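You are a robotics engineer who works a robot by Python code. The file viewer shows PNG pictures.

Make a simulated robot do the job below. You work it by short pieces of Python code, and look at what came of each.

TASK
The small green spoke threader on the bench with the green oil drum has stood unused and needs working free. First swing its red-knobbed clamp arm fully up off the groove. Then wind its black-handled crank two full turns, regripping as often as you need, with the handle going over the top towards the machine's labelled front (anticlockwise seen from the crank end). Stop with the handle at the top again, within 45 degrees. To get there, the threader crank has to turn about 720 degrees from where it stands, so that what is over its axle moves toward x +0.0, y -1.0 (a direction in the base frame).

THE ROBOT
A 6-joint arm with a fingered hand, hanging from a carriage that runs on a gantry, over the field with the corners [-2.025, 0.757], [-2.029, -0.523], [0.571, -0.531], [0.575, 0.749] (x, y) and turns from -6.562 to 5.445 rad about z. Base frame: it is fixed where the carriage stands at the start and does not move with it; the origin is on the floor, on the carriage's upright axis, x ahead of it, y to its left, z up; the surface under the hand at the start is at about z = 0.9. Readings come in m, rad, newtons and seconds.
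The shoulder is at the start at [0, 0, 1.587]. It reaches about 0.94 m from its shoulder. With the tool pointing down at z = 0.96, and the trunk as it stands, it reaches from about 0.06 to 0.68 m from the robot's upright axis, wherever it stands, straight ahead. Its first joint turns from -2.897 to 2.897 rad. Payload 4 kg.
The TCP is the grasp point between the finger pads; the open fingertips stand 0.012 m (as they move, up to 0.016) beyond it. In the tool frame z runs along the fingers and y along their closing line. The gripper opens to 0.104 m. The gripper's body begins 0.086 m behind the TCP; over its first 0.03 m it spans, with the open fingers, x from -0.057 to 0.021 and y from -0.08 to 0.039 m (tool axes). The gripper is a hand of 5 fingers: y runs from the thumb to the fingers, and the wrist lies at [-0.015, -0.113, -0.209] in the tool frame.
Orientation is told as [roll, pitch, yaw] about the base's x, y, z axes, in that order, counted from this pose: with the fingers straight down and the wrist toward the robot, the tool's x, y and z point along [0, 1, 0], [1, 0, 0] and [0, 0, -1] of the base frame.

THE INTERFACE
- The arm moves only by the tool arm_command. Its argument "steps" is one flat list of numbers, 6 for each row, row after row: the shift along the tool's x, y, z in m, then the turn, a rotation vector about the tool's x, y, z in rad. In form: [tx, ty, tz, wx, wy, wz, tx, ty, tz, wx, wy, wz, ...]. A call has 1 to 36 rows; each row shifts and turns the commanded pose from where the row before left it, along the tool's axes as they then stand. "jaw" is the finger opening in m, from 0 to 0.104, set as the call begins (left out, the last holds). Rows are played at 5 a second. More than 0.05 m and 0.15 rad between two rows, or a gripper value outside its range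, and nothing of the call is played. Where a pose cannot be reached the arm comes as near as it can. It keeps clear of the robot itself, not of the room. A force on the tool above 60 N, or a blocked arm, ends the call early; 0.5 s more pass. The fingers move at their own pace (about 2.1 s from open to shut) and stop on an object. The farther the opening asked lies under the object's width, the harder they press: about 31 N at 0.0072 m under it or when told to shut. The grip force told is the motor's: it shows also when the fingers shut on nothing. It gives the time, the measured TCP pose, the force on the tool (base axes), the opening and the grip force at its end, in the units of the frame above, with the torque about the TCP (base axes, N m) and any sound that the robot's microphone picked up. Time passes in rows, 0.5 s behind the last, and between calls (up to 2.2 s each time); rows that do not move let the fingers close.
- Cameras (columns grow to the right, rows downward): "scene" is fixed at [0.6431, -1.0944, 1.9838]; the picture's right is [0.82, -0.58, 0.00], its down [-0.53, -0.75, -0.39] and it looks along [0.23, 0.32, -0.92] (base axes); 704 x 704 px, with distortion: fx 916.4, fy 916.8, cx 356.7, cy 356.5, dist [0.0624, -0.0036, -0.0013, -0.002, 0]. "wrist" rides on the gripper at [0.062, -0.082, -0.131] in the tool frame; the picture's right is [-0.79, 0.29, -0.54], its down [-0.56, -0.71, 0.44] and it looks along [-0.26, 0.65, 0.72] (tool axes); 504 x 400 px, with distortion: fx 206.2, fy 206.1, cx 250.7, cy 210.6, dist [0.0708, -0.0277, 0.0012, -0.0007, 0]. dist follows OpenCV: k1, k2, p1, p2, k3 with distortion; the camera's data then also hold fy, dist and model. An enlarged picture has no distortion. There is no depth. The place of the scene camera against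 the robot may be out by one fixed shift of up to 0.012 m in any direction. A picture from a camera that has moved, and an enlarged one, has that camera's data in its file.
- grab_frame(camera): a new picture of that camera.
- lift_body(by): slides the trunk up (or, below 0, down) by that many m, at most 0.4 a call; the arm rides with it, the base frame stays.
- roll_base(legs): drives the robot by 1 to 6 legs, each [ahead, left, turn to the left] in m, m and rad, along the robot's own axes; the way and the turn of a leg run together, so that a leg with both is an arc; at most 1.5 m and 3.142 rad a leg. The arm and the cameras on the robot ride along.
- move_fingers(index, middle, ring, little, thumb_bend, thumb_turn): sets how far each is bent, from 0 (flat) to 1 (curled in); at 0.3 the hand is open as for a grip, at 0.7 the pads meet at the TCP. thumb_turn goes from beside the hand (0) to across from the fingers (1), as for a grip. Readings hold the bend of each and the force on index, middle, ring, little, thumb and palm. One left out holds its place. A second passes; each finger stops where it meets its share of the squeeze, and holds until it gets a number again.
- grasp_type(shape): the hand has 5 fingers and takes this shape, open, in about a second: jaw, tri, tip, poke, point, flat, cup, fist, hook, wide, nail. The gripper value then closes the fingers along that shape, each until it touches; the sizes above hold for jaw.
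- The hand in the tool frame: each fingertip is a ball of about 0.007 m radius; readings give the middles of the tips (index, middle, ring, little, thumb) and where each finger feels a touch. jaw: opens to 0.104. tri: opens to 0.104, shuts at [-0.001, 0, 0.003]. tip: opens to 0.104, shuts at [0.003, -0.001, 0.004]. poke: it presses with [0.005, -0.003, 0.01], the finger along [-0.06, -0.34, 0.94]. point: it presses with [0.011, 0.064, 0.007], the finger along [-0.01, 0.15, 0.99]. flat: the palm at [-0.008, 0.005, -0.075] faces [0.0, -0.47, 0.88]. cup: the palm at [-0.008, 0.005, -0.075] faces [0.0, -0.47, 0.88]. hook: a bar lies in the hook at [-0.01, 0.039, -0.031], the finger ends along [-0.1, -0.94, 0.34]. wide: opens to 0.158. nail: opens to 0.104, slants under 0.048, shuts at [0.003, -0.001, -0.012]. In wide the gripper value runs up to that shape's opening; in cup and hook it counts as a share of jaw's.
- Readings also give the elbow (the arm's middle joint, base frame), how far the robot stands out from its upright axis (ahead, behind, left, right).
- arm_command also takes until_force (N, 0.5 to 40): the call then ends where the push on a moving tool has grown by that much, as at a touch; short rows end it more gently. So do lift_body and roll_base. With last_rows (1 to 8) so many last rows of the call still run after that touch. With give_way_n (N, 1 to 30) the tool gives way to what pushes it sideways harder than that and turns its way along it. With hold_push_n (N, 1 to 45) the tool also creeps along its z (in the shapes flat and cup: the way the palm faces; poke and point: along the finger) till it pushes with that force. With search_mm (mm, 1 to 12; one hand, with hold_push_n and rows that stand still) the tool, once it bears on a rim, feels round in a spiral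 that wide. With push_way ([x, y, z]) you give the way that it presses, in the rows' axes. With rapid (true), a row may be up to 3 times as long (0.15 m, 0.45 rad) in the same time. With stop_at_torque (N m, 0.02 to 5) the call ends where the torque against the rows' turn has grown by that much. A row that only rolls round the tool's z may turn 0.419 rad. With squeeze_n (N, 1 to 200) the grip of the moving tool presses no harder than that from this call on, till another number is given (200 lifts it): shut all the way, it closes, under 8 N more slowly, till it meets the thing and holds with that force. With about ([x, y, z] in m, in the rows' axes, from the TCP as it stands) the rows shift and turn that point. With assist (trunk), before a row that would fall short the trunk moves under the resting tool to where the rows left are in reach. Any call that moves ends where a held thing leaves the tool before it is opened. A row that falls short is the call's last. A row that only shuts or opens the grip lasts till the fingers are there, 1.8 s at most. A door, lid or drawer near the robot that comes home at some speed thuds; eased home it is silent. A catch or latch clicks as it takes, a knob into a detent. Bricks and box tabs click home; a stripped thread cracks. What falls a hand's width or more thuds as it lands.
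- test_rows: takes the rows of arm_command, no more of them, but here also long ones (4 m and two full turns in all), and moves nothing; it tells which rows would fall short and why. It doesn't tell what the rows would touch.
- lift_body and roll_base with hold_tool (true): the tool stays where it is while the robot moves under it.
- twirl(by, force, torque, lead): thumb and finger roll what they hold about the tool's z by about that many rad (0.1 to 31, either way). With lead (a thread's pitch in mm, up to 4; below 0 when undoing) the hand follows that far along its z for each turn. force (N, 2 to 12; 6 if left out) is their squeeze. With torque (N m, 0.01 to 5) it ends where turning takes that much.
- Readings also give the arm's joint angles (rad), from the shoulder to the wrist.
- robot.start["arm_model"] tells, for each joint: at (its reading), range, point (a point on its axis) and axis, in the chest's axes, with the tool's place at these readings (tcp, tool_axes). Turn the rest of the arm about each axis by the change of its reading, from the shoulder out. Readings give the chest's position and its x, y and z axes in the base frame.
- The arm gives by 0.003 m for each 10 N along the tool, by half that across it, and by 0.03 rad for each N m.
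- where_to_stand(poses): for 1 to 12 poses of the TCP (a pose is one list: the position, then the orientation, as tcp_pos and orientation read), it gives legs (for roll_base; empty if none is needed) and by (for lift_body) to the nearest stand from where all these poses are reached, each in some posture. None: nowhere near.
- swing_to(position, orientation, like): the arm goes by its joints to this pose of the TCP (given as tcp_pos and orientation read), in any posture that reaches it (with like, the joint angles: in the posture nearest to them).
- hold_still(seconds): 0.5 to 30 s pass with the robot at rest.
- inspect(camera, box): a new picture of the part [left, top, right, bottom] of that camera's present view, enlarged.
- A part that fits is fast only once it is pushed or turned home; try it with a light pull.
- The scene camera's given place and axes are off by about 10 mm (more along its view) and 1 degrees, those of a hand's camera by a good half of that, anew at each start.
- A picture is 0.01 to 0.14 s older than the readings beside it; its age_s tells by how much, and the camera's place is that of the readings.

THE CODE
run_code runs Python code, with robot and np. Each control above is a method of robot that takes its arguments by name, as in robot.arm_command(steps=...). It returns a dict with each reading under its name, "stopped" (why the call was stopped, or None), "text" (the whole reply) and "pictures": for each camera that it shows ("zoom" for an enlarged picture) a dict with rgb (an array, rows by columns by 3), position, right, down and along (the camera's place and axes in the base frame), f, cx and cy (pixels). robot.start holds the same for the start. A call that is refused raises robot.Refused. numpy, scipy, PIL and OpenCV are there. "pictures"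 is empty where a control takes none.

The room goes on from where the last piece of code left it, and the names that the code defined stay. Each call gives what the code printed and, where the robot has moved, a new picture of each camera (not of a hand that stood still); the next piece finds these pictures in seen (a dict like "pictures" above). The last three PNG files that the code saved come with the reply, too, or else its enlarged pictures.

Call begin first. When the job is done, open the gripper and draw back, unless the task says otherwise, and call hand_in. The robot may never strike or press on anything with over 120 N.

Request:
begin()

```text
The code runs in /workdir/runs/start0.
time: 0.0
tcp_pos: [0.3172, -0.5835, 1.1953]
orientation: [0.001, 0.0, 0.0]
wrist_force: [0.3, -0.1, 0.8]
wrist_torque: [-0.01, -0.02, 0.0]
opening: 0.1033
gripper_force: 0.1
shape: jaw
bend: [0.3, 0.3, 0.3, 0.3, 0.3, 0.98]
finger forces: [0.1, 0.0, 0.1, 0.0, 0.0, 0.1]
fingertips: [[0.0104, 0.0577, 0.0035], [-0.0103, 0.0596, 0.0031], [-0.0309, 0.0584, 0.0004], [-0.0547, 0.0549, -0.0178], [0.0003, -0.0588, 0.0014]]
joint angles: [1.358, 1.171, 0.0, 0.279, -1.208, -0.892, -0.188]
elbow: [0.0788, -0.3533, 1.4772]
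trunk travel left (down, up): [-0.537, 0.061]
robot x, y, heading: [-0.0013, 0.0024, 0.0]
stands out: [0.394, 0.094, 0.094, 0.646]
chest position: [-0.0005, -0.0006, 1.587]
chest axes: [[1.0, 0.0, 0.0], [0.0, 1.0, 0.0], [0.0, 0.0, 1.0]]
at 0 s; pictures: scene, wrist
```

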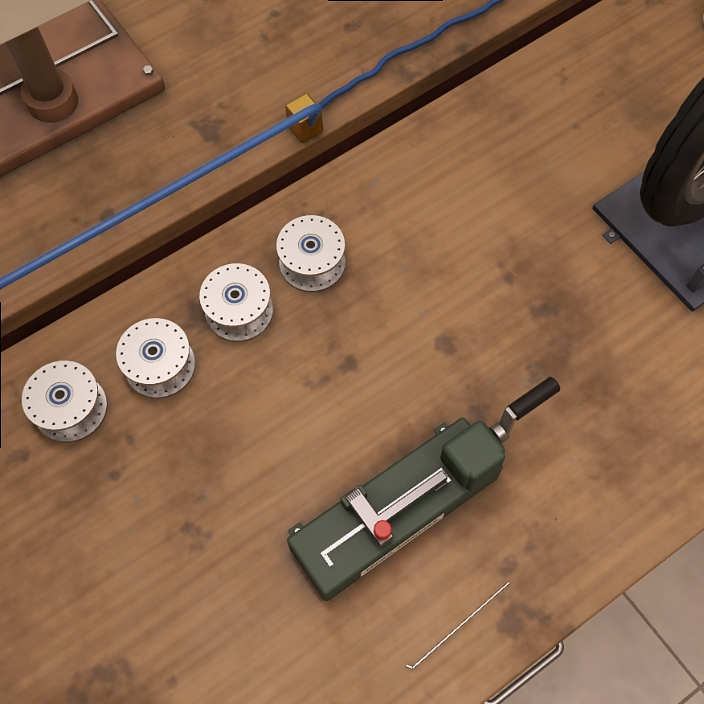

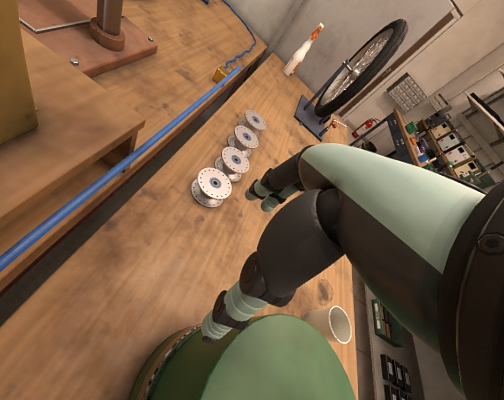

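```python
import json
for k,v in robot.start.items():
    if k not in('pictures','text'): print(k,v)
for c,p in robot.start['pictures'].items():
    print(c,{k:v for k,v in p.items() if k!='rgb'})
r=robot.inspect(camera='scene',box=[270,350,570,650])
print({k:v for k,v in r['pictures']['zoom'].items() if k!='rgb'})
z1=r['pictures']['zoom']
r=robot.inspect(camera='scene',box=[430,360,570,500])
z2=r['pictures']['zoom']
r=robot.inspect(camera='scene',box=[310,460,430,580])
z3=r['pictures']['zoom']
```

```text
stopped None
time 0.0
tcp_pos [0.3172, -0.5835, 1.1953]
orientation [0.001, 0.0, 0.0]
wrist_force [0.3, -0.1, 0.8]
wrist_torque [-0.01, -0.02, 0.0]
opening 0.1033
gripper_force 0.1
shape jaw
bend [0.3, 0.3, 0.3, 0.3, 0.3, 0.98]
finger forces [0.1, 0.0, 0.1, 0.0, 0.0, 0.1]
fingertips [[0.0104, 0.0577, 0.0035], [-0.0103, 0.0596, 0.0031], [-0.0309, 0.0584, 0.0004], [-0.0547, 0.0549, -0.0178], [0.0003, -0.0588, 0.0014]]
joint angles [1.358, 1.171, 0.0, 0.279, -1.208, -0.892, -0.188]
elbow [0.0788, -0.3533, 1.4772]
trunk travel left (down, up) [-0.537, 0.061]
robot x, y, heading [-0.0013, 0.0024, 0.0]
stands out [0.394, 0.094, 0.094, 0.646]
chest position [-0.0005, -0.0006, 1.587]
chest axes [[1.0, 0.0, 0.0], [0.0, 1.0, 0.0], [0.0, 0.0, 1.0]]
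arm_model {'at': [1.35752, 1.17129, 0.0, 0.27873, -1.20777, -0.89117, -0.18937], 'range': [[-2.86234, 2.86234], [-1.15192, 2.16421], [0.0, 0.0], [0.03491, 2.56563], [-1.46608, 1.46608], [-2.00713, 2.00713], [-3.00197, 3.00197]], 'point': [[0.0, 0.0, 0.1028], [0.0, 0.0, 0.0], [0.022, -0.1015, -0.0438], [0.0764, -0.3527, -0.1116], [0.1271, -0.5869, -0.1785], [0.2044, -0.5984, -0.1819], [0.2465, -0.5984, -0.2378]], 'axis': [[0.0, 0.0, -1.0], [-0.9773, -0.2117, 0.0], [0.0, 0.0, 0.0], [-0.9773, -0.2117, 0.0], [-0.0255, 0.1178, -0.9927], [-0.1506, -0.9821, -0.1127], [0.6012, -0.0005, -0.7991]], 'slides': [False, False, False, False, False, False, False], 'tcp': [0.3177, -0.5835, -0.3912], 'tool_axes': [[0.0003, 1.0, -0.0005], [1.0, -0.0003, -0.0007], [-0.0007, -0.0005, -1.0]]}
scene {'position': array([ 0.6431, -1.0944,  1.9838]), 'right': array([ 0.8172, -0.5763,  0.    ]), 'down': array([-0.5301, -0.7517, -0.3922]), 'along': array([ 0.2261,  0.3206, -0.9199]), 'f': 916.4, 'cx': 356.7, 'cy': 356.5, 'fy': 916.8, 'dist': array([ 0.0624, -0.0036, -0.0013, -0.002 ,  0.    ]), 'model': 'radial', 'age_s': 0.029}
wrist {'position': array([ 0.2355, -0.5218,  1.3252]), 'right': array([ 0.2894, -0.7888,  0.5423]), 'down': array([-0.7072, -0.558 , -0.4341]), 'along': array([ 0.645 , -0.2579, -0.7193]), 'f': 206.2, 'cx': 250.7, 'cy': 210.6, 'fy': 206.1, 'dist': array([ 0.0708, -0.0277,  0.0012, -0.0007,  0.    ]), 'model': 'radial', 'age_s': 0.026}
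{'position': array([ 0.6431, -1.0944,  1.9838]), 'right': array([ 0.8172, -0.5763,  0.    ]), 'down': array([-0.5301, -0.7517, -0.3922]), 'along': array([ 0.2261,  0.3206, -0.9199]), 'f': 2154.2, 'cx': 203.5, 'cy': 16.5, 'age_s': 0.029}
at 0 s; pictures: 002_zoom.png, 003_zoom.png, 004_zoom.png
```

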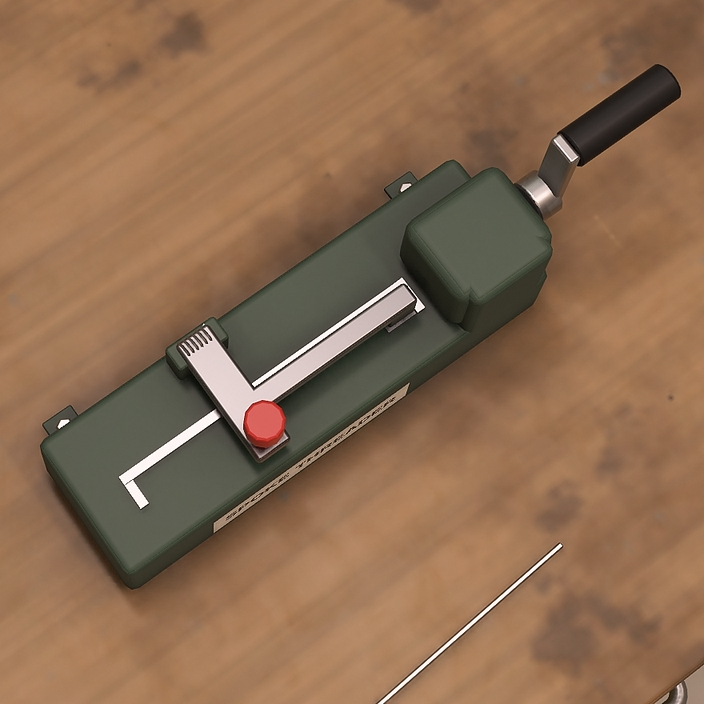

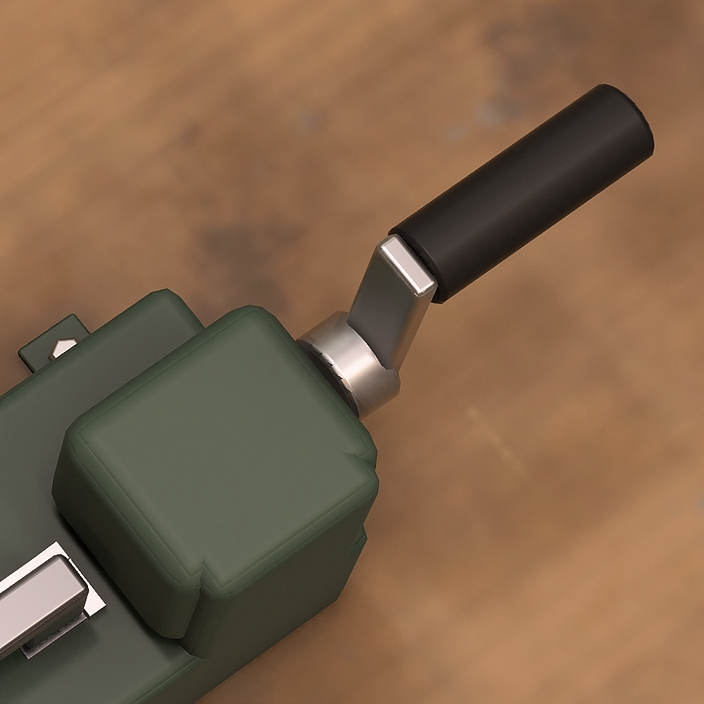

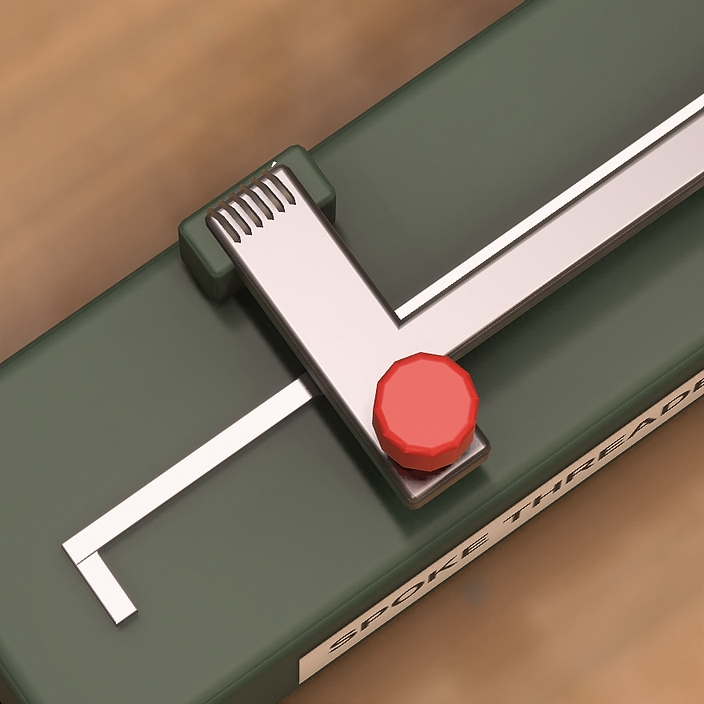

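```python
import cv2
from PIL import Image, ImageDraw
from scipy.spatial.transform import Rotation as Ro
np.set_printoptions(precision=4,suppress=True)
def ray(p,u,v):
    if 'dist' in p and p['dist'] is not None:
        K=np.array([[p['f'],0,p['cx']],[0,p.get('fy',p['f']),p['cy']],[0,0,1]])
        x,y=cv2.undistortPoints(np.array([[[u,v]]],float),K,np.array(p['dist'],float))[0,0]
    else:
        x,y=(u-p['cx'])/p['f'],(v-p['cy'])/p['f']
    d=x*np.array(p['right'])+y*np.array(p['down'])+np.array(p['along'])
    return np.array(p['position']),d/np.linalg.norm(d)
def atz(p,u,v,z):
    o,d=ray(p,u,v); return o+d*(z-o[2])/d[2]
def proj(p,P):
    P=np.atleast_2d(P)-p['position']
    c=np.stack([P@p['right'],P@p['down'],P@p['along']],1)
    K=np.array([[p['f'],0,p['cx']],[0,p.get('fy',p['f']),p['cy']],[0,0,1]])
    dist=np.array(p['dist'],float) if 'dist' in p else np.zeros(5)
    return cv2.projectPoints(c.astype(float),np.zeros(3),np.zeros(3),K,dist)[0][:,0]
def tri(obs):
    A=np.zeros((3,3));b=np.zeros(3);rs=[]
    for p,u,v in obs:
        o,d=ray(p,u,v);M=np.eye(3)-np.outer(d,d);A+=M;b+=M@o;rs.append((o,M))
    X=np.linalg.solve(A,b)
    return X,[round(float(np.linalg.norm(M@(X-o))),4) for o,M in rs]
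S0=robot.start['pictures']['scene'];W0=robot.start['pictures']['wrist']
for n,uv in dict(knob=(382,529),hinge=(353,494),h0=(512,414),h1=(556,383),axle=(503,431),corner=(327,598),corner2=(290,540),edge=(600,615),edge2=(700,530),spoke=(508,583),hub1=(60,395),hub4=(311,244),wheelbase=(594,207),wb2=(695,308)).items():
    print(n,[atz(S0,*uv,z) for z in(0.9,0.96,1.02)])
print(tri([(S0,60,395),(W0,214,184)]),tri([(S0,311,244),(W0,255,119)]))
print(atz(W0,280,380,1.1),atz(W0,340,325,1.0))
```

```text
knob [array([ 0.8057, -0.9161,  0.9   ]), array([ 0.7967, -0.926 ,  0.96  ]), array([ 0.7877, -0.9359,  1.02  ])]
hinge [array([ 0.8019, -0.8616,  0.9   ]), array([ 0.7931, -0.8745,  0.96  ]), array([ 0.7843, -0.8873,  1.02  ])]
h0 [array([ 1.0232, -0.8926,  0.9   ]), array([ 1.0022, -0.9037,  0.96  ]), array([ 0.9811, -0.9149,  1.02  ])]
h1 [array([ 1.0949, -0.8922,  0.9   ]), array([ 1.0699, -0.9034,  0.96  ]), array([ 1.0449, -0.9146,  1.02  ])]
axle [array([ 1.    , -0.9035,  0.9   ]), array([ 0.9802, -0.9141,  0.96  ]), array([ 0.9605, -0.9247,  1.02  ])]
corner [array([ 0.7074, -0.9442,  0.9   ]), array([ 0.7038, -0.9525,  0.96  ]), array([ 0.7003, -0.9608,  1.02  ])]
corner2 [array([ 0.7093, -0.8639,  0.9   ]), array([ 0.7057, -0.8767,  0.96  ]), array([ 0.702 , -0.8894,  1.02  ])]
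edge [array([ 0.9517, -1.1386,  0.9   ]), array([ 0.9346, -1.1362,  0.96  ]), array([ 0.9176, -1.1337,  1.02  ])]
edge2 [array([ 1.1125, -1.1324,  0.9   ]), array([ 1.0865, -1.1303,  0.96  ]), array([ 1.0605, -1.1282,  1.02  ])]
spoke [array([ 0.8885, -1.051 ,  0.9   ]), array([ 0.8749, -1.0534,  0.96  ]), array([ 0.8613, -1.0558,  1.02  ])]
hub1 [array([ 0.5754, -0.5455,  0.9   ]), array([ 0.5792, -0.5759,  0.96  ]), array([ 0.5829, -0.6063,  1.02  ])]
hub4 [array([ 0.9543, -0.5458,  0.9   ]), array([ 0.9371, -0.5761,  0.96  ]), array([ 0.9199, -0.6065,  1.02  ])]
wheelbase [array([ 1.3047, -0.7224,  0.9   ]), array([ 1.268, -0.743,  0.96 ]), array([ 1.2314, -0.7636,  1.02  ])]
wb2 [array([ 1.3102, -0.9154,  0.9   ]), array([ 1.2733, -0.9253,  0.96  ]), array([ 1.2364, -0.9352,  1.02  ])]
(array([ 0.5816, -0.5529,  0.9328]), [0.0093, 0.0093]) (array([ 0.949 , -0.552 ,  0.9346]), [0.0106, 0.0106])
[ 0.2638 -0.706   1.1   ] [ 0.4085 -0.9218  1.    ]
at 0 s; pictures: none, as the robot has not moved
```

```python
R0=np.array([[0,1,0],[1,0,0],[0,0,-1.]]).T
def o2R(o): return Ro.from_euler('xyz',o).as_matrix()@R0
def R2o(R): return Ro.from_matrix(R@R0.T).as_euler('xyz')
last=robot.start
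def show(r,keys=('stopped','time','tcp_pos','orientation','wrist_force','wrist_torque','opening','gripper_force','finger forces','joint angles','elbow','robot x, y, heading','chest position')):
    print({k:r.get(k) for k in keys if k in r})
def save(p,name,scale=2):
    im=Image.fromarray(p['rgb']);im=im.resize((im.width*scale,im.height*scale),Image.LANCZOS);im.save(name)
a=robot.inspect(camera='wrist',box=[0,0,252,200])
b=robot.inspect(camera='wrist',box=[252,0,504,200])
c=robot.inspect(camera='wrist',box=[126,200,378,400])
for poses in ([[1.04,-0.91,1.03,0,0,0]],[[1.04,-0.91,1.03,0,0,-1.57]],[[0.8,-0.92,1.0,0,0,0]],[[0.8,-0.92,1.0,0,0,-1.57]]):
    try: print(robot.where_to_stand(poses=poses)['text'])
    except Exception as e: print(e)
```

```text
legs: [[0.5711, -0.5276, 0.0]]
by: -0.1
legs: [[0.5263, -0.5275, 0.0]]
by: -0.1
legs: [[0.3763, -0.5271, 0.0]]
by: -0.1
legs: [[0.45, -0.45, 0.0]]
by: -0.1
at 0 s; pictures: scene, wrist, 005_zoom.png, 006_zoom.png, 007_zoom.png
```

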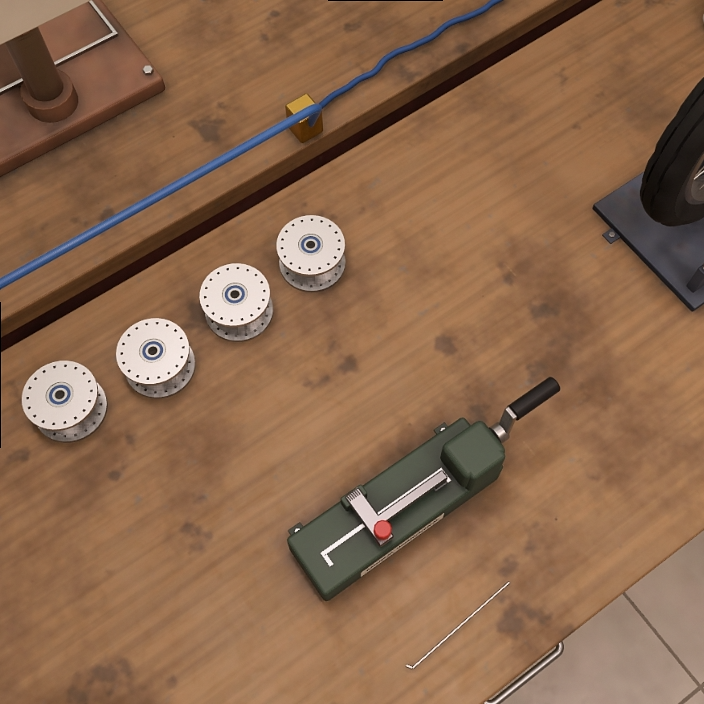

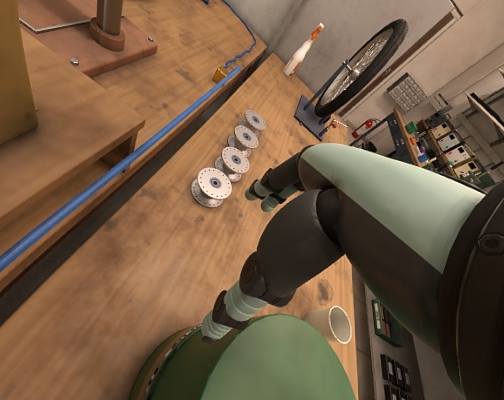

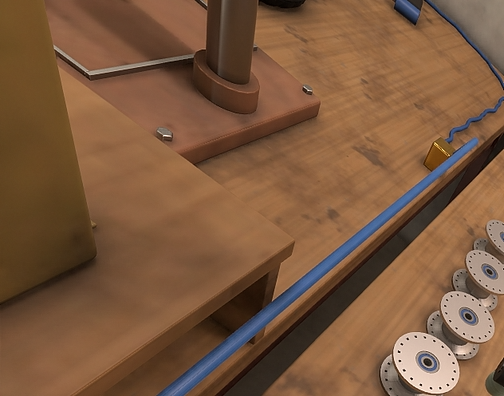

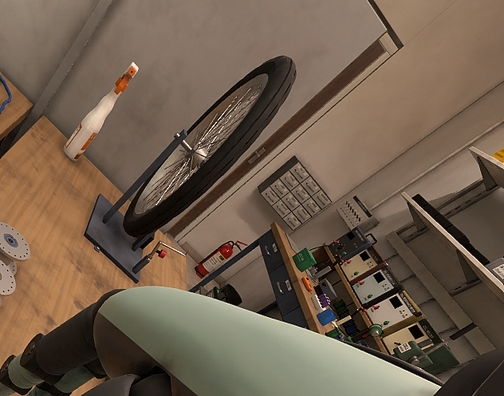

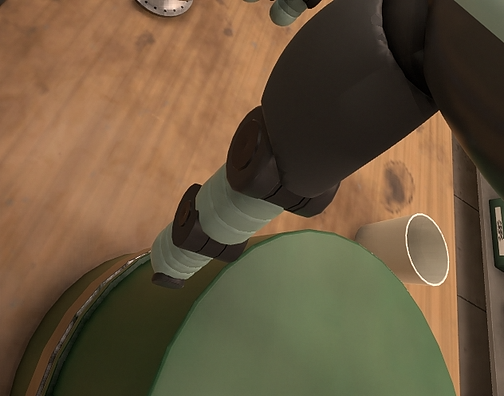

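```python
def pose(r=None):
    r=r or last
    return np.array(r['tcp_pos']),o2R(r['orientation'])
def rows_for(path,start=None,maxd=0.04,maxa=0.12):
    p,R=start if start is not None else pose()
    rows=[]
    for q,Q in path:
        q=np.array(q,float)
        rv=Ro.from_matrix(R.T@Q).as_rotvec()
        n=max(1,int(np.ceil(max(np.linalg.norm(q-p)/maxd,np.linalg.norm(rv)/maxa)-1e-9)))
        d=(q-p)/n
        for i in range(n):
            rows.append(np.r_[R.T@d,rv/n]); R=R@Ro.from_rotvec(rv/n).as_matrix()
        p=q;R=Q
    return np.array(rows)
def cmd(rows,**kw):
    global last
    last=robot.arm_command(steps=[float(x) for x in np.ravel(rows)],**kw); return last
def test(path,start=None,**kw):
    rows=rows_for(path,start,maxd=10,maxa=10)
    return robot.test_rows(steps=[float(x) for x in np.ravel(rows)])
def go(q,Q=None,maxd=0.04,maxa=0.12,**kw):
    if Q is None: Q=pose()[1]
    rows=rows_for([(q,Q)],maxd=maxd,maxa=maxa)
    for i in range(0,len(rows),36):
        r=cmd(rows[i:i+36],**kw)
        if r['stopped']: break
    return r
print('drum',[atz(W0,*uv,0.9) for uv in[(132,395),(160,345),(200,322)]])
p,R=pose()
for yaw in (0,0.8,1.57,-0.8,-1.57):
    print(yaw,test([(p+[0,0.05,0.12],R),(p+[0,0.05,0.12],o2R([0,0,yaw]))])['text'])
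```

```text
drum [array([ 0.1994, -0.614 ,  0.9   ]), array([ 0.262 , -0.6171,  0.9   ]), array([ 0.315 , -0.6649,  0.9   ])]
0 would fall short: row 1, 2 (row 1: joint 4 at its end (1 is at the shoulder); short by 0.088 m and 0.0 rad; no clear posture reaches the last pose from here; it does with the tool turned by [0.0, 0.524, 0.0] rad about the base axes; with assist the robot looks for a place from which the rows are in reach)
fingertips at the last pose, as now bent (base frame): [[0.376, -0.522, 1.313], [0.377, -0.543, 1.312], [0.377, -0.564, 1.316], [0.373, -0.588, 1.334], [0.259, -0.533, 1.314]]
0.8 would fall short: row 1, 2 (row 1: joint 4 at its end (1 is at the shoulder); short by 0.088 m and 0.0 rad; no clear posture reaches the last pose from here; with assist the robot looks for a place from which the rows are in reach)
fingertips at the last pose, as now bent (base frame): [[0.35, -0.484, 1.313], [0.366, -0.498, 1.312], [0.381, -0.513, 1.316], [0.396, -0.532, 1.334], [0.277, -0.576, 1.314]]
1.57 would fall short: row 1, 2 (row 1: joint 4 at its end (1 is at the shoulder); short by 0.088 m and 0.0 rad; no clear posture reaches the last pose from here; with assist the robot looks for a place from which the rows are in reach)
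fingertips at the last pose, as now bent (base frame): [[0.307, -0.475, 1.313], [0.328, -0.474, 1.312], [0.349, -0.474, 1.316], [0.373, -0.478, 1.334], [0.318, -0.592, 1.314]]
-0.8 would fall short: row 1, 2 (row 1: joint 4 at its end (1 is at the shoulder); short by 0.088 m and 0.0 rad; another posture of the arm reaches the last pose; with assist the robot looks for a place from which the rows are in reach)
fingertips at the last pose, as now bent (base frame): [[0.366, -0.567, 1.313], [0.352, -0.583, 1.312], [0.337, -0.597, 1.316], [0.317, -0.611, 1.334], [0.277, -0.491, 1.314]]
-1.57 would fall short: row 1, 2 (row 1: joint 4 at its end (1 is at the shoulder); short by 0.088 m and 0.0 rad; another posture of the arm reaches the last pose; with assist the robot looks for a place from which the rows are in reach)
fingertips at the last pose, as now bent (base frame): [[0.329, -0.591, 1.313], [0.308, -0.592, 1.312], [0.287, -0.592, 1.316], [0.263, -0.588, 1.334], [0.318, -0.474, 1.314]]
at 0 s; pictures: scene, wrist
```

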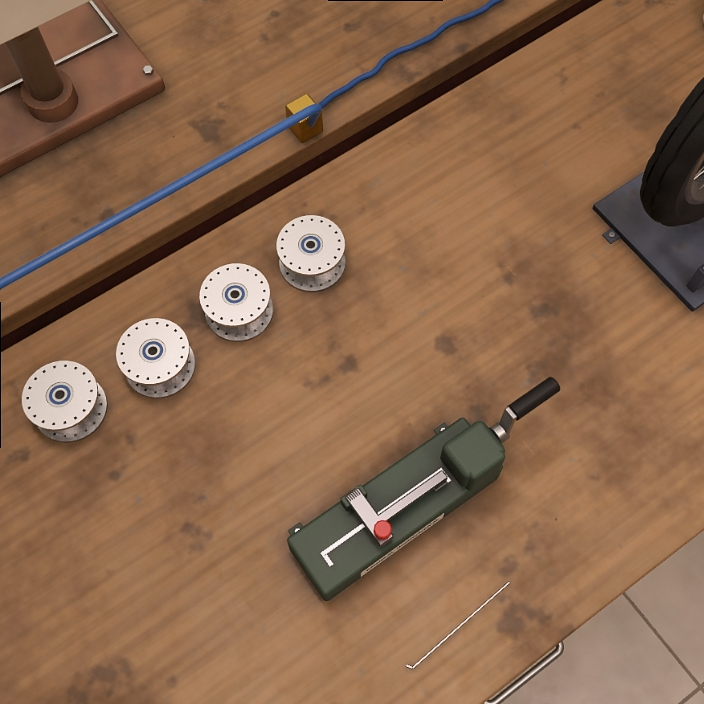

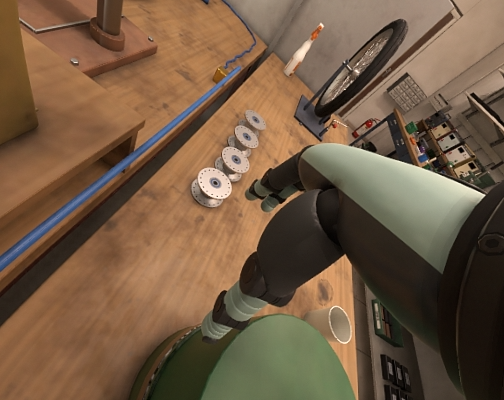

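```python
from scipy.optimize import least_squares
AM=robot.start['arm_model']
idx=[0,1,3,4,5,6]
q0=np.array(AM['at']);rng=np.array(AM['range']);PT=np.array(AM['point']);AX=np.array(AM['axis'])
Rt0=np.array(AM['tool_axes']).T;pt0=np.array(AM['tcp'])
def fk(q,chest=np.zeros(3),head=0.0,full=False):
    R=Ro.from_euler('z',head).as_matrix();t=np.array(chest,float);pts=[]
    for i in range(7):
        pts.append(R@PT[i]+t)
        if i==2: continue
        Ri=Ro.from_rotvec(AX[i]/np.linalg.norm(AX[i])*(q[i]-q0[i])).as_matrix()
        t=t+R@(PT[i]-Ri@PT[i]);R=R@Ri
    if full: return R@pt0+t,R@Rt0,np.array(pts)
    return R@pt0+t,R@Rt0
def ik(p,R,chest,head=0.0,seed=None):
    seed=np.array(seed if seed is not None else q0,float)
    def f(x):
        q=np.zeros(7);q[idx]=x;a,B=fk(q,chest,head)
        return np.r_[a-p,0.3*Ro.from_matrix(B.T@R).as_rotvec()]
    s=least_squares(f,np.clip(seed[idx],rng[idx,0]+1e-4,rng[idx,1]-1e-4),bounds=(rng[idx,0],rng[idx,1]),max_nfev=60)
    q=np.zeros(7);q[idx]=s.x
    return q,np.linalg.norm(s.fun)
def margin(q): return np.min(np.minimum(q[idx]-rng[idx,0],rng[idx,1]-q[idx]))
def iks(p,R,chest,head=0.0,n=8):
    out=[];rs=np.random.RandomState(0)
    for k in range(n):
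        s=rng[:,0]+rs.rand(7)*(rng[:,1]-rng[:,0]); s[0]=-(np.arctan2(p[1]-chest[1],p[0]-chest[0])-head)
        if k==0: s[1:]=[0.8,0,1.0,0,0,0]
        q,e=ik(p,R,chest,head,s)
        if e<1e-3 and not any(np.abs(q-o).max()<0.05 for o in out): out.append(q)
    return out
print(fk(np.zeros(7),full=True))
ch=np.array([0.56,-0.52,1.55])
for P in ([1.04,-0.91,1.03],[1.04,-0.91,0.93],[0.8,-0.92,1.0]):
  for yaw in (0,-0.8,-1.57,-2.3,1.57,3.14):
    print(P,yaw,[q.round(2).tolist() for q in iks(np.array(P),o2R([0,0,yaw]),ch)])
```

```text
(array([-0.0354,  0.015 , -0.9354]), array([[ 0.0001,  0.7986, -0.6019],
       [ 1.    , -0.0001, -0.    ],
       [-0.0001, -0.6019, -0.7986]]), array([[ 0.    ,  0.    ,  0.1028],
       [ 0.    ,  0.    ,  0.    ],
       [ 0.    ,  0.    , -0.1127],
       [ 0.0376,  0.    , -0.3759],
       [ 0.    , -0.    , -0.6218],
       [-0.    , -0.0001, -0.7   ],
       [-0.    , -0.    , -0.77  ]]))
[1.04, -0.91, 1.03] 0 [[0.95, 0.63, 0.0, 0.97, -0.99, -0.94, 0.04]]
[1.04, -0.91, 1.03] -0.8 [[0.66, 0.4, 0.0, 1.36, 0.19, -1.1, -0.06]]
[1.04, -0.91, 1.03] -1.57 [[0.4, 0.66, 0.0, 0.92, 1.17, -0.93, -0.01]]
[1.04, -0.91, 1.03] -2.3 []
[1.04, -0.91, 1.03] 1.57 []
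[1.04, -0.91, 1.03] 3.14 []
[1.04, -0.91, 0.93] 0 [[0.92, 0.7, 0.0, 0.5, -0.65, -0.66, -0.38]]
[1.04, -0.91, 0.93] -0.8 [[0.67, 0.42, 0.0, 1.0, 0.11, -0.78, 0.03]]
[1.04, -0.91, 0.93] -1.57 [[0.43, 0.72, 0.0, 0.45, 0.79, -0.69, 0.48]]
[1.04, -0.91, 0.93] -2.3 []
[1.04, -0.91, 0.93] 1.57 []
[1.04, -0.91, 0.93] 3.14 []
[0.8, -0.92, 1.0] 0 []
[0.8, -0.92, 1.0] -0.8 [[1.28, 0.04, 0.0, 1.76, -0.69, -1.12, 0.24]]
[0.8, -0.92, 1.0] -1.57 [[0.71, 0.11, 0.0, 1.7, 1.17, -1.05, -0.37]]
[0.8, -0.92, 1.0] -2.3 []
[0.8, -0.92, 1.0] 1.57 [[0.99, 0.9, 0.0, 0.3, 1.07, -1.96, 2.59]]
[0.8, -0.92, 1.0] 3.14 []
at 0 s; pictures: none, as the robot has not moved
```

```python
def cur():
    return np.array(last['joint angles']),np.array(last['chest position']),last['robot x, y, heading'][2]
def jpath(qt,n=10):
    q,ch,h=cur()
    return [fk(q+(np.array(qt)-q)*s,ch,h) for s in np.linspace(0,1,n+1)[1:]]
def play(path,maxd=0.04,maxa=0.12,**kw):
    rows=rows_for(path,maxd=maxd,maxa=maxa)
    for i in range(0,len(rows),36):
        r=cmd(rows[i:i+36],**kw)
        if r['stopped']: break
    return r
q,ch,h=cur()
qt=q.copy();qt[5]=-0.15;qt[4]=-1.35;qt[6]=0.0
path=jpath(qt,8)
print([a.round(3) for a,b in path])
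t=test(path);print(t['text'])
if 'fall short' not in t['text']:
    r=play(path);show(r);print(r['text'])
    W1=r['pictures']['wrist'];save(W1,'w.png')
```

```text
[array([ 0.336, -0.584,  1.207]), array([ 0.354, -0.583,  1.221]), array([ 0.371, -0.581,  1.236]), array([ 0.387, -0.579,  1.253]), array([ 0.4  , -0.576,  1.271]), array([ 0.412, -0.573,  1.29 ]), array([ 0.422, -0.57 ,  1.311]), array([ 0.43 , -0.566,  1.332])]
every row is in reach
fingertips at the last pose, as now bent (base frame): [[0.475, -0.56, 1.371], [0.477, -0.581, 1.369], [0.474, -0.602, 1.369], [0.458, -0.627, 1.377], [0.389, -0.561, 1.292]]
{'stopped': None, 'time': 2.0, 'tcp_pos': [0.4283, -0.5668, 1.3327], 'orientation': [0.159, -0.742, -0.118], 'wrist_force': [0.2, -0.2, 0.3], 'wrist_torque': [-0.04, 0.0, -0.01], 'opening': 0.1035, 'gripper_force': 0.1, 'finger forces': [0.0, 0.1, 0.0, 0.0, 0.0, 0.0], 'joint angles': [1.361, 1.161, 0.0, 0.305, -1.354, -0.154, 0.014], 'elbow': [0.0758, -0.3484, 1.471], 'robot x, y, heading': [-0.0013, 0.0024, 0.0], 'chest position': [-0.0006, -0.0004, 1.5866]}
time: 2.0
tcp_pos: [0.4283, -0.5668, 1.3327]
orientation: [0.159, -0.742, -0.118]
wrist_force: [0.2, -0.2, 0.3]
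wrist_torque: [-0.04, 0.0, -0.01]
opening: 0.1035
gripper_force: 0.1
shape: jaw
bend: [0.3, 0.3, 0.3, 0.3, 0.3, 0.98]
finger forces: [0.0, 0.1, 0.0, 0.0, 0.0, 0.0]
fingertips: [[0.0104, 0.0577, 0.0035], [-0.0103, 0.0596, 0.0031], [-0.0309, 0.0584, 0.0004], [-0.0547, 0.0549, -0.0178], [0.0003, -0.0588, 0.0014]]
joint angles: [1.361, 1.161, 0.0, 0.305, -1.354, -0.154, 0.014]
elbow: [0.0758, -0.3484, 1.471]
joints allow a turn about the tool's z of: [0.0, 0.0]
trunk travel left (down, up): [-0.537, 0.061]
robot x, y, heading: [-0.0013, 0.0024, 0.0]
stands out: [0.484, 0.094, 0.094, 0.637]
chest position: [-0.0006, -0.0004, 1.5866]
chest axes: [[1.0, 0.0, -0.0001], [0.0, 1.0, 0.0002], [0.0001, -0.0002, 1.0]]
Traceback (most recent call last):
  File "code6", line 19, in <module>
    W1=r['pictures']['wrist'];save(W1,'w.png')
       ~~~~~~~~~~~~~^^^^^^^^^
KeyError: 'wrist'
at 2 s; pictures: scene, wrist
```

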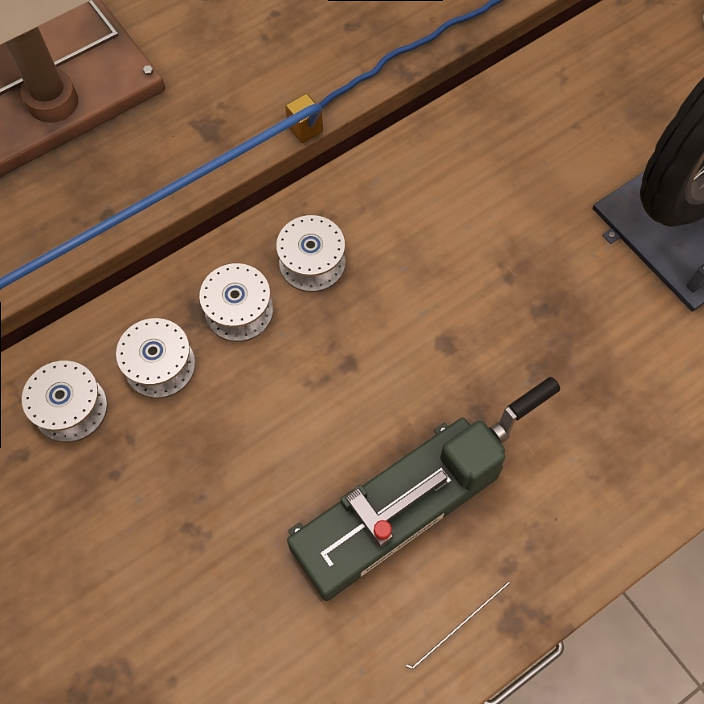

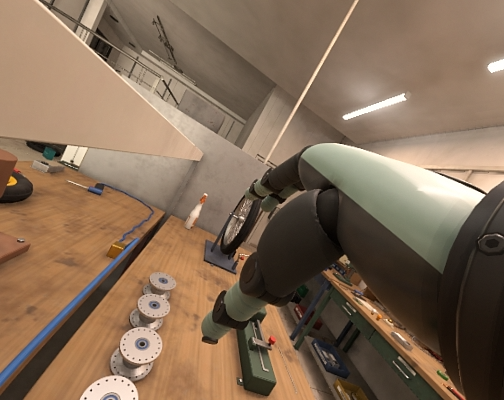

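```python
def grab(c='wrist'): return robot.grab_frame(camera=c)['pictures'][c]
W1=seen['wrist'];save(W1,'w1.png')
for uv in[(203,152),(197,160),(0,138),(25,0)]: print(ray(W1,*uv))
last=robot.lift_body(by=0.055);show(last)
q,ch,h=cur()
qt=q.copy();qt[6]=-0.9;qt[4]=-1.42
path=jpath(qt,8)
print([a.round(3) for a,b in path])
t=test(path);print(t['text'])
if 'fall short' not in t['text']:
    r=play(path);show(r)
    W2=grab();save(W2,'w2.png');print({k:v for k,v in W2.items() if k!='rgb'})
```

```text
(array([ 0.2794, -0.5082,  1.3782]), array([0.998 , 0.0621, 0.0129]))
(array([ 0.2794, -0.5082,  1.3782]), array([ 0.9971,  0.0689, -0.0317]))
(array([ 0.2794, -0.5082,  1.3782]), array([ 0.785 ,  0.5642, -0.2559]))
(array([ 0.2794, -0.5082,  1.3782]), array([0.7709, 0.6254, 0.121 ]))
{'stopped': None, 'time': 3.3, 'tcp_pos': [0.4297, -0.567, 1.3874], 'orientation': [0.159, -0.743, -0.119], 'wrist_force': [-0.8, 0.3, 1.2], 'wrist_torque': [0.03, 0.02, -0.03], 'opening': 0.1035, 'gripper_force': 0.0, 'finger forces': [0.1, 0.1, 0.1, 0.0, 0.1, 0.0], 'joint angles': [1.36, 1.157, 0.0, 0.305, -1.351, -0.152, 0.012], 'elbow': [0.0768, -0.3519, 1.5248], 'robot x, y, heading': [-0.0013, 0.0024, 0.0], 'chest position': [-0.0007, -0.0001, 1.6426]}
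[array([ 0.428, -0.567,  1.385]), array([ 0.428, -0.569,  1.383]), array([ 0.428, -0.57 ,  1.383]), array([ 0.428, -0.572,  1.382]), array([ 0.428, -0.574,  1.383]), array([ 0.428, -0.576,  1.383]), array([ 0.429, -0.577,  1.385]), array([ 0.429, -0.579,  1.386])]
every row is in reach
fingertips at the last pose, as now bent (base frame): [[0.466, -0.536, 1.403], [0.471, -0.55, 1.418], [0.472, -0.563, 1.435], [0.46, -0.576, 1.46], [0.392, -0.616, 1.359]]
{'stopped': None, 'time': 5.4, 'tcp_pos': [0.4289, -0.5787, 1.3866], 'orientation': [-0.907, -0.464, 0.768], 'wrist_force': [-0.4, 0.6, 1.0], 'wrist_torque': [-0.02, -0.02, 0.04], 'opening': 0.1035, 'gripper_force': 0.1, 'finger forces': [0.1, 0.1, 0.1, 0.0, 0.1, 0.0], 'joint angles': [1.361, 1.117, 0.0, 0.401, -1.426, -0.162, -0.848], 'elbow': [0.0748, -0.3478, 1.5128], 'robot x, y, heading': [-0.0013, 0.0024, 0.0], 'chest position': [-0.0007, -0.0001, 1.6426]}
{'position': array([ 0.2675, -0.5363,  1.3755]), 'right': array([-0.0823, -0.1595,  0.9838]), 'down': array([-0.034 , -0.986 , -0.1628]), 'along': array([ 0.9961, -0.0468,  0.0758]), 'f': 206.2, 'cx': 250.7, 'cy': 210.6, 'fy': 206.1, 'dist': array([ 0.0708, -0.0277,  0.0012, -0.0007,  0.    ]), 'model': 'radial', 'age_s': 0.043}
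at 5 s; pictures: scene, wrist, w1.png, w2.png
```

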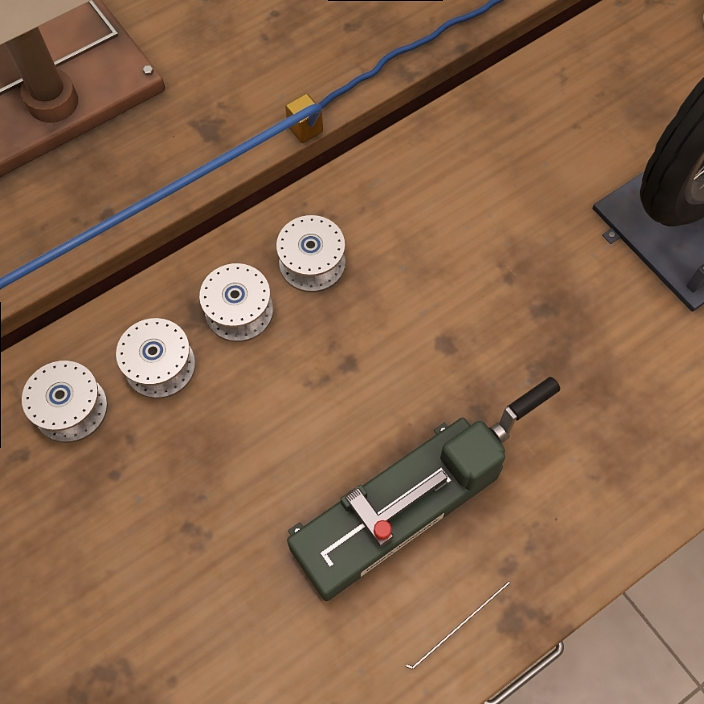

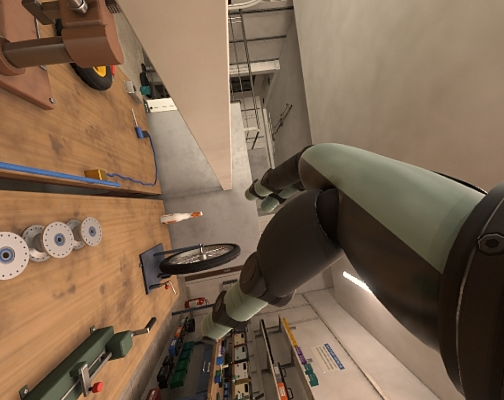

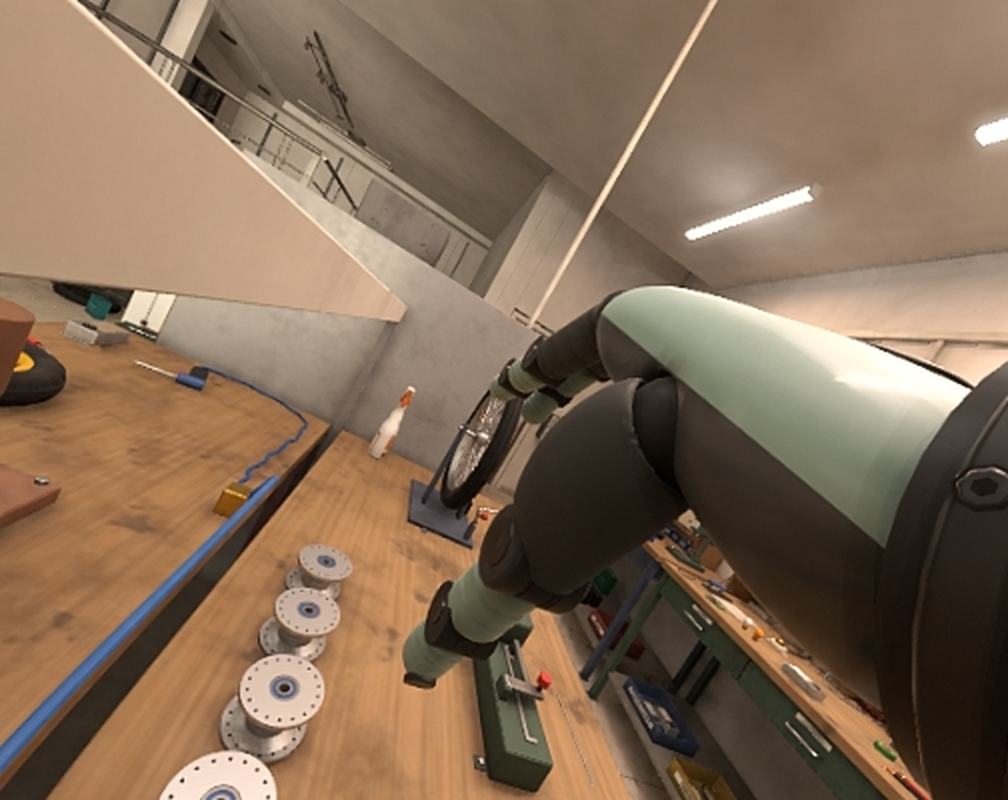

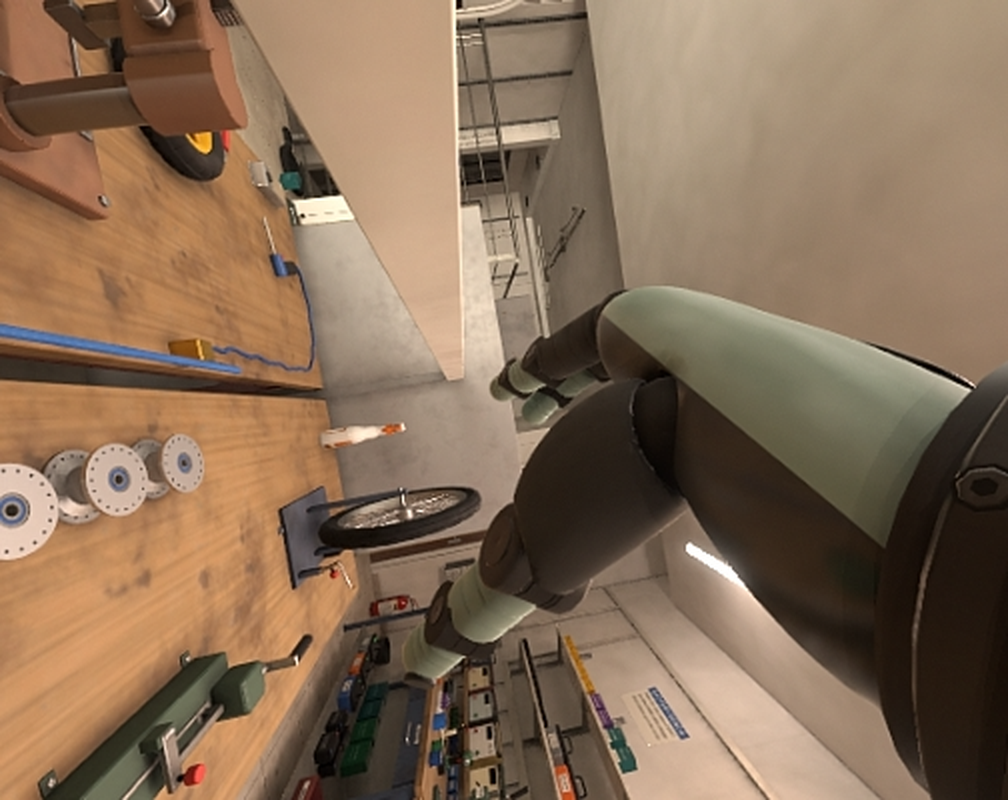

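```python
print('tip top',tri([(W1,203,152),(W2,231,189)]),'tip bot',tri([(W1,198,160),(W2,223,190)]))
def plane(p,a,b):
    o,d1=ray(p,*a);o,d2=ray(p,*b);n=np.cross(d1,d2);n/=np.linalg.norm(n);return n,n@o
def line(pl):
    A=np.array([n[1:] for n,d in pl]);print(np.array([n for n,d in pl]))
    for x in (0.6,1.0):
        print(x,np.linalg.lstsq(A,np.array([d-n[0]*x for n,d in pl]),rcond=None)[0])
z=robot.inspect(camera='scene',box=[0,0,176,176])['pictures']['zoom']
line([plane(W1,(198,160),(0,137)),plane(W2,(223,190),(118,0))])
line([plane(W1,(203,152),(25,0)),plane(W2,(231,189),(228,0))])
line([plane(W1,(198,160),(0,137)),plane(W2,(223,190),(118,0)),plane(S0,(0,32),(48,0))])
print('handle end',tri([(S0,556,383),(W2,153,320)]),'knob',tri([(S0,382,529),(W2,99,387),(W1,273,340)]))
print('wheel',ray(W2,240,249),ray(W2,200,270),ray(S0,643,185))
```

```text
tip top (array([ 1.0197, -0.4725,  1.3813]), [0.0122, 0.0122]) tip bot (array([ 1.3552, -0.4478,  1.3395]), [0.0121, 0.0121])
[[0.0003 0.4085 0.9128]
 [0.0135 0.3291 0.9442]]
0.6 [-0.3351  1.3006]
1.0 [-0.2788  1.2753]
[[-0.001  -0.1888  0.982 ]
 [ 0.0118 -0.1524  0.9883]]
0.6 [-0.5783  1.365 ]
1.0 [-0.7146  1.3392]
[[ 0.0003  0.4085  0.9128]
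 [ 0.0135  0.3291  0.9442]
 [ 0.1179 -0.7017 -0.7027]]
0.6 [-0.4677  1.3527]
1.0 [-0.3531  1.3045]
handle end (array([ 1.0484, -0.9107,  1.019 ]), [0.0045, 0.0045]) knob (array([ 0.7995, -0.9235,  0.989 ]), [0.01, 0.0037, 0.0078])
wheel (array([ 0.2675, -0.5363,  1.3755]), array([ 0.976 , -0.2176, -0.0052])) (array([ 0.2675, -0.5363,  1.3755]), array([ 0.9424, -0.2707, -0.1966])) (array([ 0.6431, -1.0944,  1.9838]), array([ 0.5436,  0.2644, -0.7966]))
at 5 s; pictures: 027_zoom.png
```

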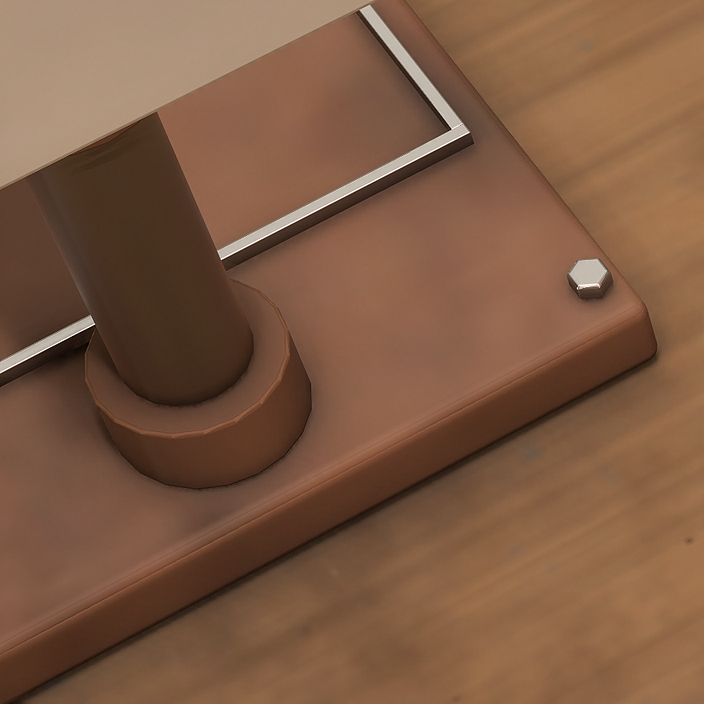

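```python
line([plane(W1,(198,160),(0,137)),plane(W2,(223,190),(118,0)),plane(z,(0,188),(370,0))])
n,d=plane(z,(0,188),(370,0))
for y in (-0.5,-0.45,-0.4,-0.35): print(y,(d-n[0]*0.65-n[1]*y)/n[2])
print('gap',atz(S0,0,340,0.9),atz(S0,580,8,0.9))
q,ch,h=cur()
qt=q.copy();qt[6]=-2.2
path=jpath(qt,8)
print([a.round(3) for a,b in path])
print(test(path)['text'])
a=robot.inspect(camera='wrist',box=[100,0,352,200])
```

```text
[[ 0.0003  0.4085  0.9128]
 [ 0.0135  0.3291  0.9442]
 [ 0.0036 -0.7061 -0.7081]]
0.6 [-0.455   1.3477]
1.0 [-0.4453  1.3406]
-0.5 1.3910896042168521
-0.45 1.3412288112452218
-0.4 1.2913680182735914
-0.35 1.2415072253019608
gap [ 0.5493 -0.4349  0.9   ] [ 1.5156 -0.444   0.9   ]
[array([ 0.429, -0.584,  1.389]), array([ 0.43 , -0.589,  1.393]), array([ 0.431, -0.593,  1.397]), array([ 0.433, -0.596,  1.403]), array([ 0.434, -0.599,  1.408]), array([ 0.435, -0.601,  1.415]), array([ 0.436, -0.601,  1.421]), array([ 0.437, -0.6  ,  1.427])]
every row is in reach
fingertips at the last pose, as now bent (base frame): [[0.466, -0.566, 1.389], [0.469, -0.555, 1.406], [0.468, -0.541, 1.422], [0.453, -0.523, 1.441], [0.411, -0.643, 1.459]]
at 5 s; pictures: scene, wrist, 029_zoom.png
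```

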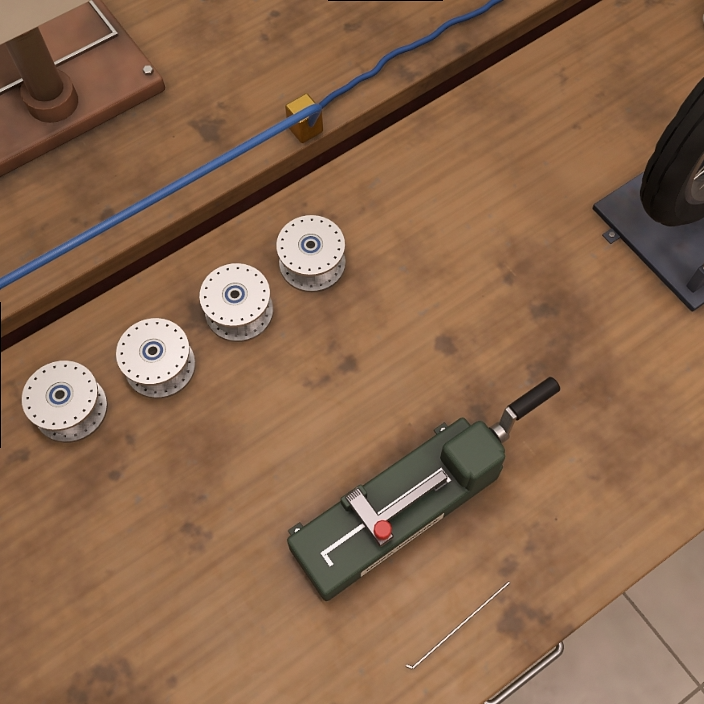

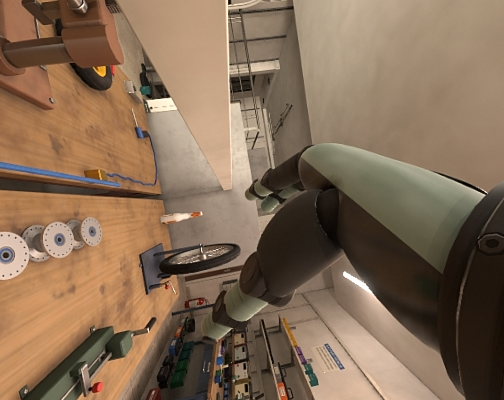

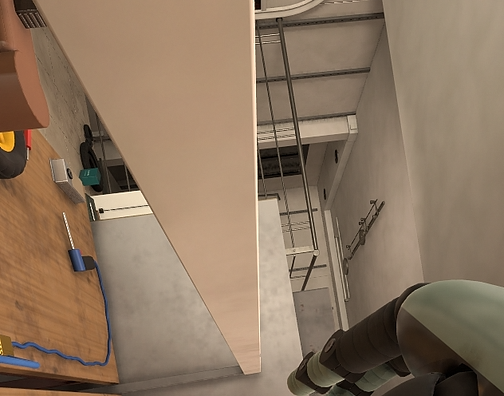

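```python
last=robot.roll_base(legs=[[0.2,-0.2,0]]);show(last)
W3=grab();save(W3,'w3.png')
print('tip top?',proj(W3,[[1.4,-0.445,1.39]]))
```

```text
{'stopped': None, 'time': 7.2, 'tcp_pos': [0.6243, -0.7839, 1.3868], 'orientation': [-0.905, -0.464, 0.764], 'wrist_force': [0.5, -0.8, 0.0], 'wrist_torque': [0.01, 0.02, 0.0], 'opening': 0.1035, 'gripper_force': 0.0, 'finger forces': [0.1, 0.0, 0.0, 0.0, 0.0, 0.0], 'joint angles': [1.361, 1.117, 0.0, 0.401, -1.426, -0.162, -0.845], 'elbow': [0.2687, -0.5493, 1.5111], 'robot x, y, heading': [0.1964, -0.2066, -0.002], 'chest position': [0.1964, -0.2051, 1.6428]}
tip top? [[225.4786 136.1219]]
at 7 s; pictures: scene, wrist, w3.png
```

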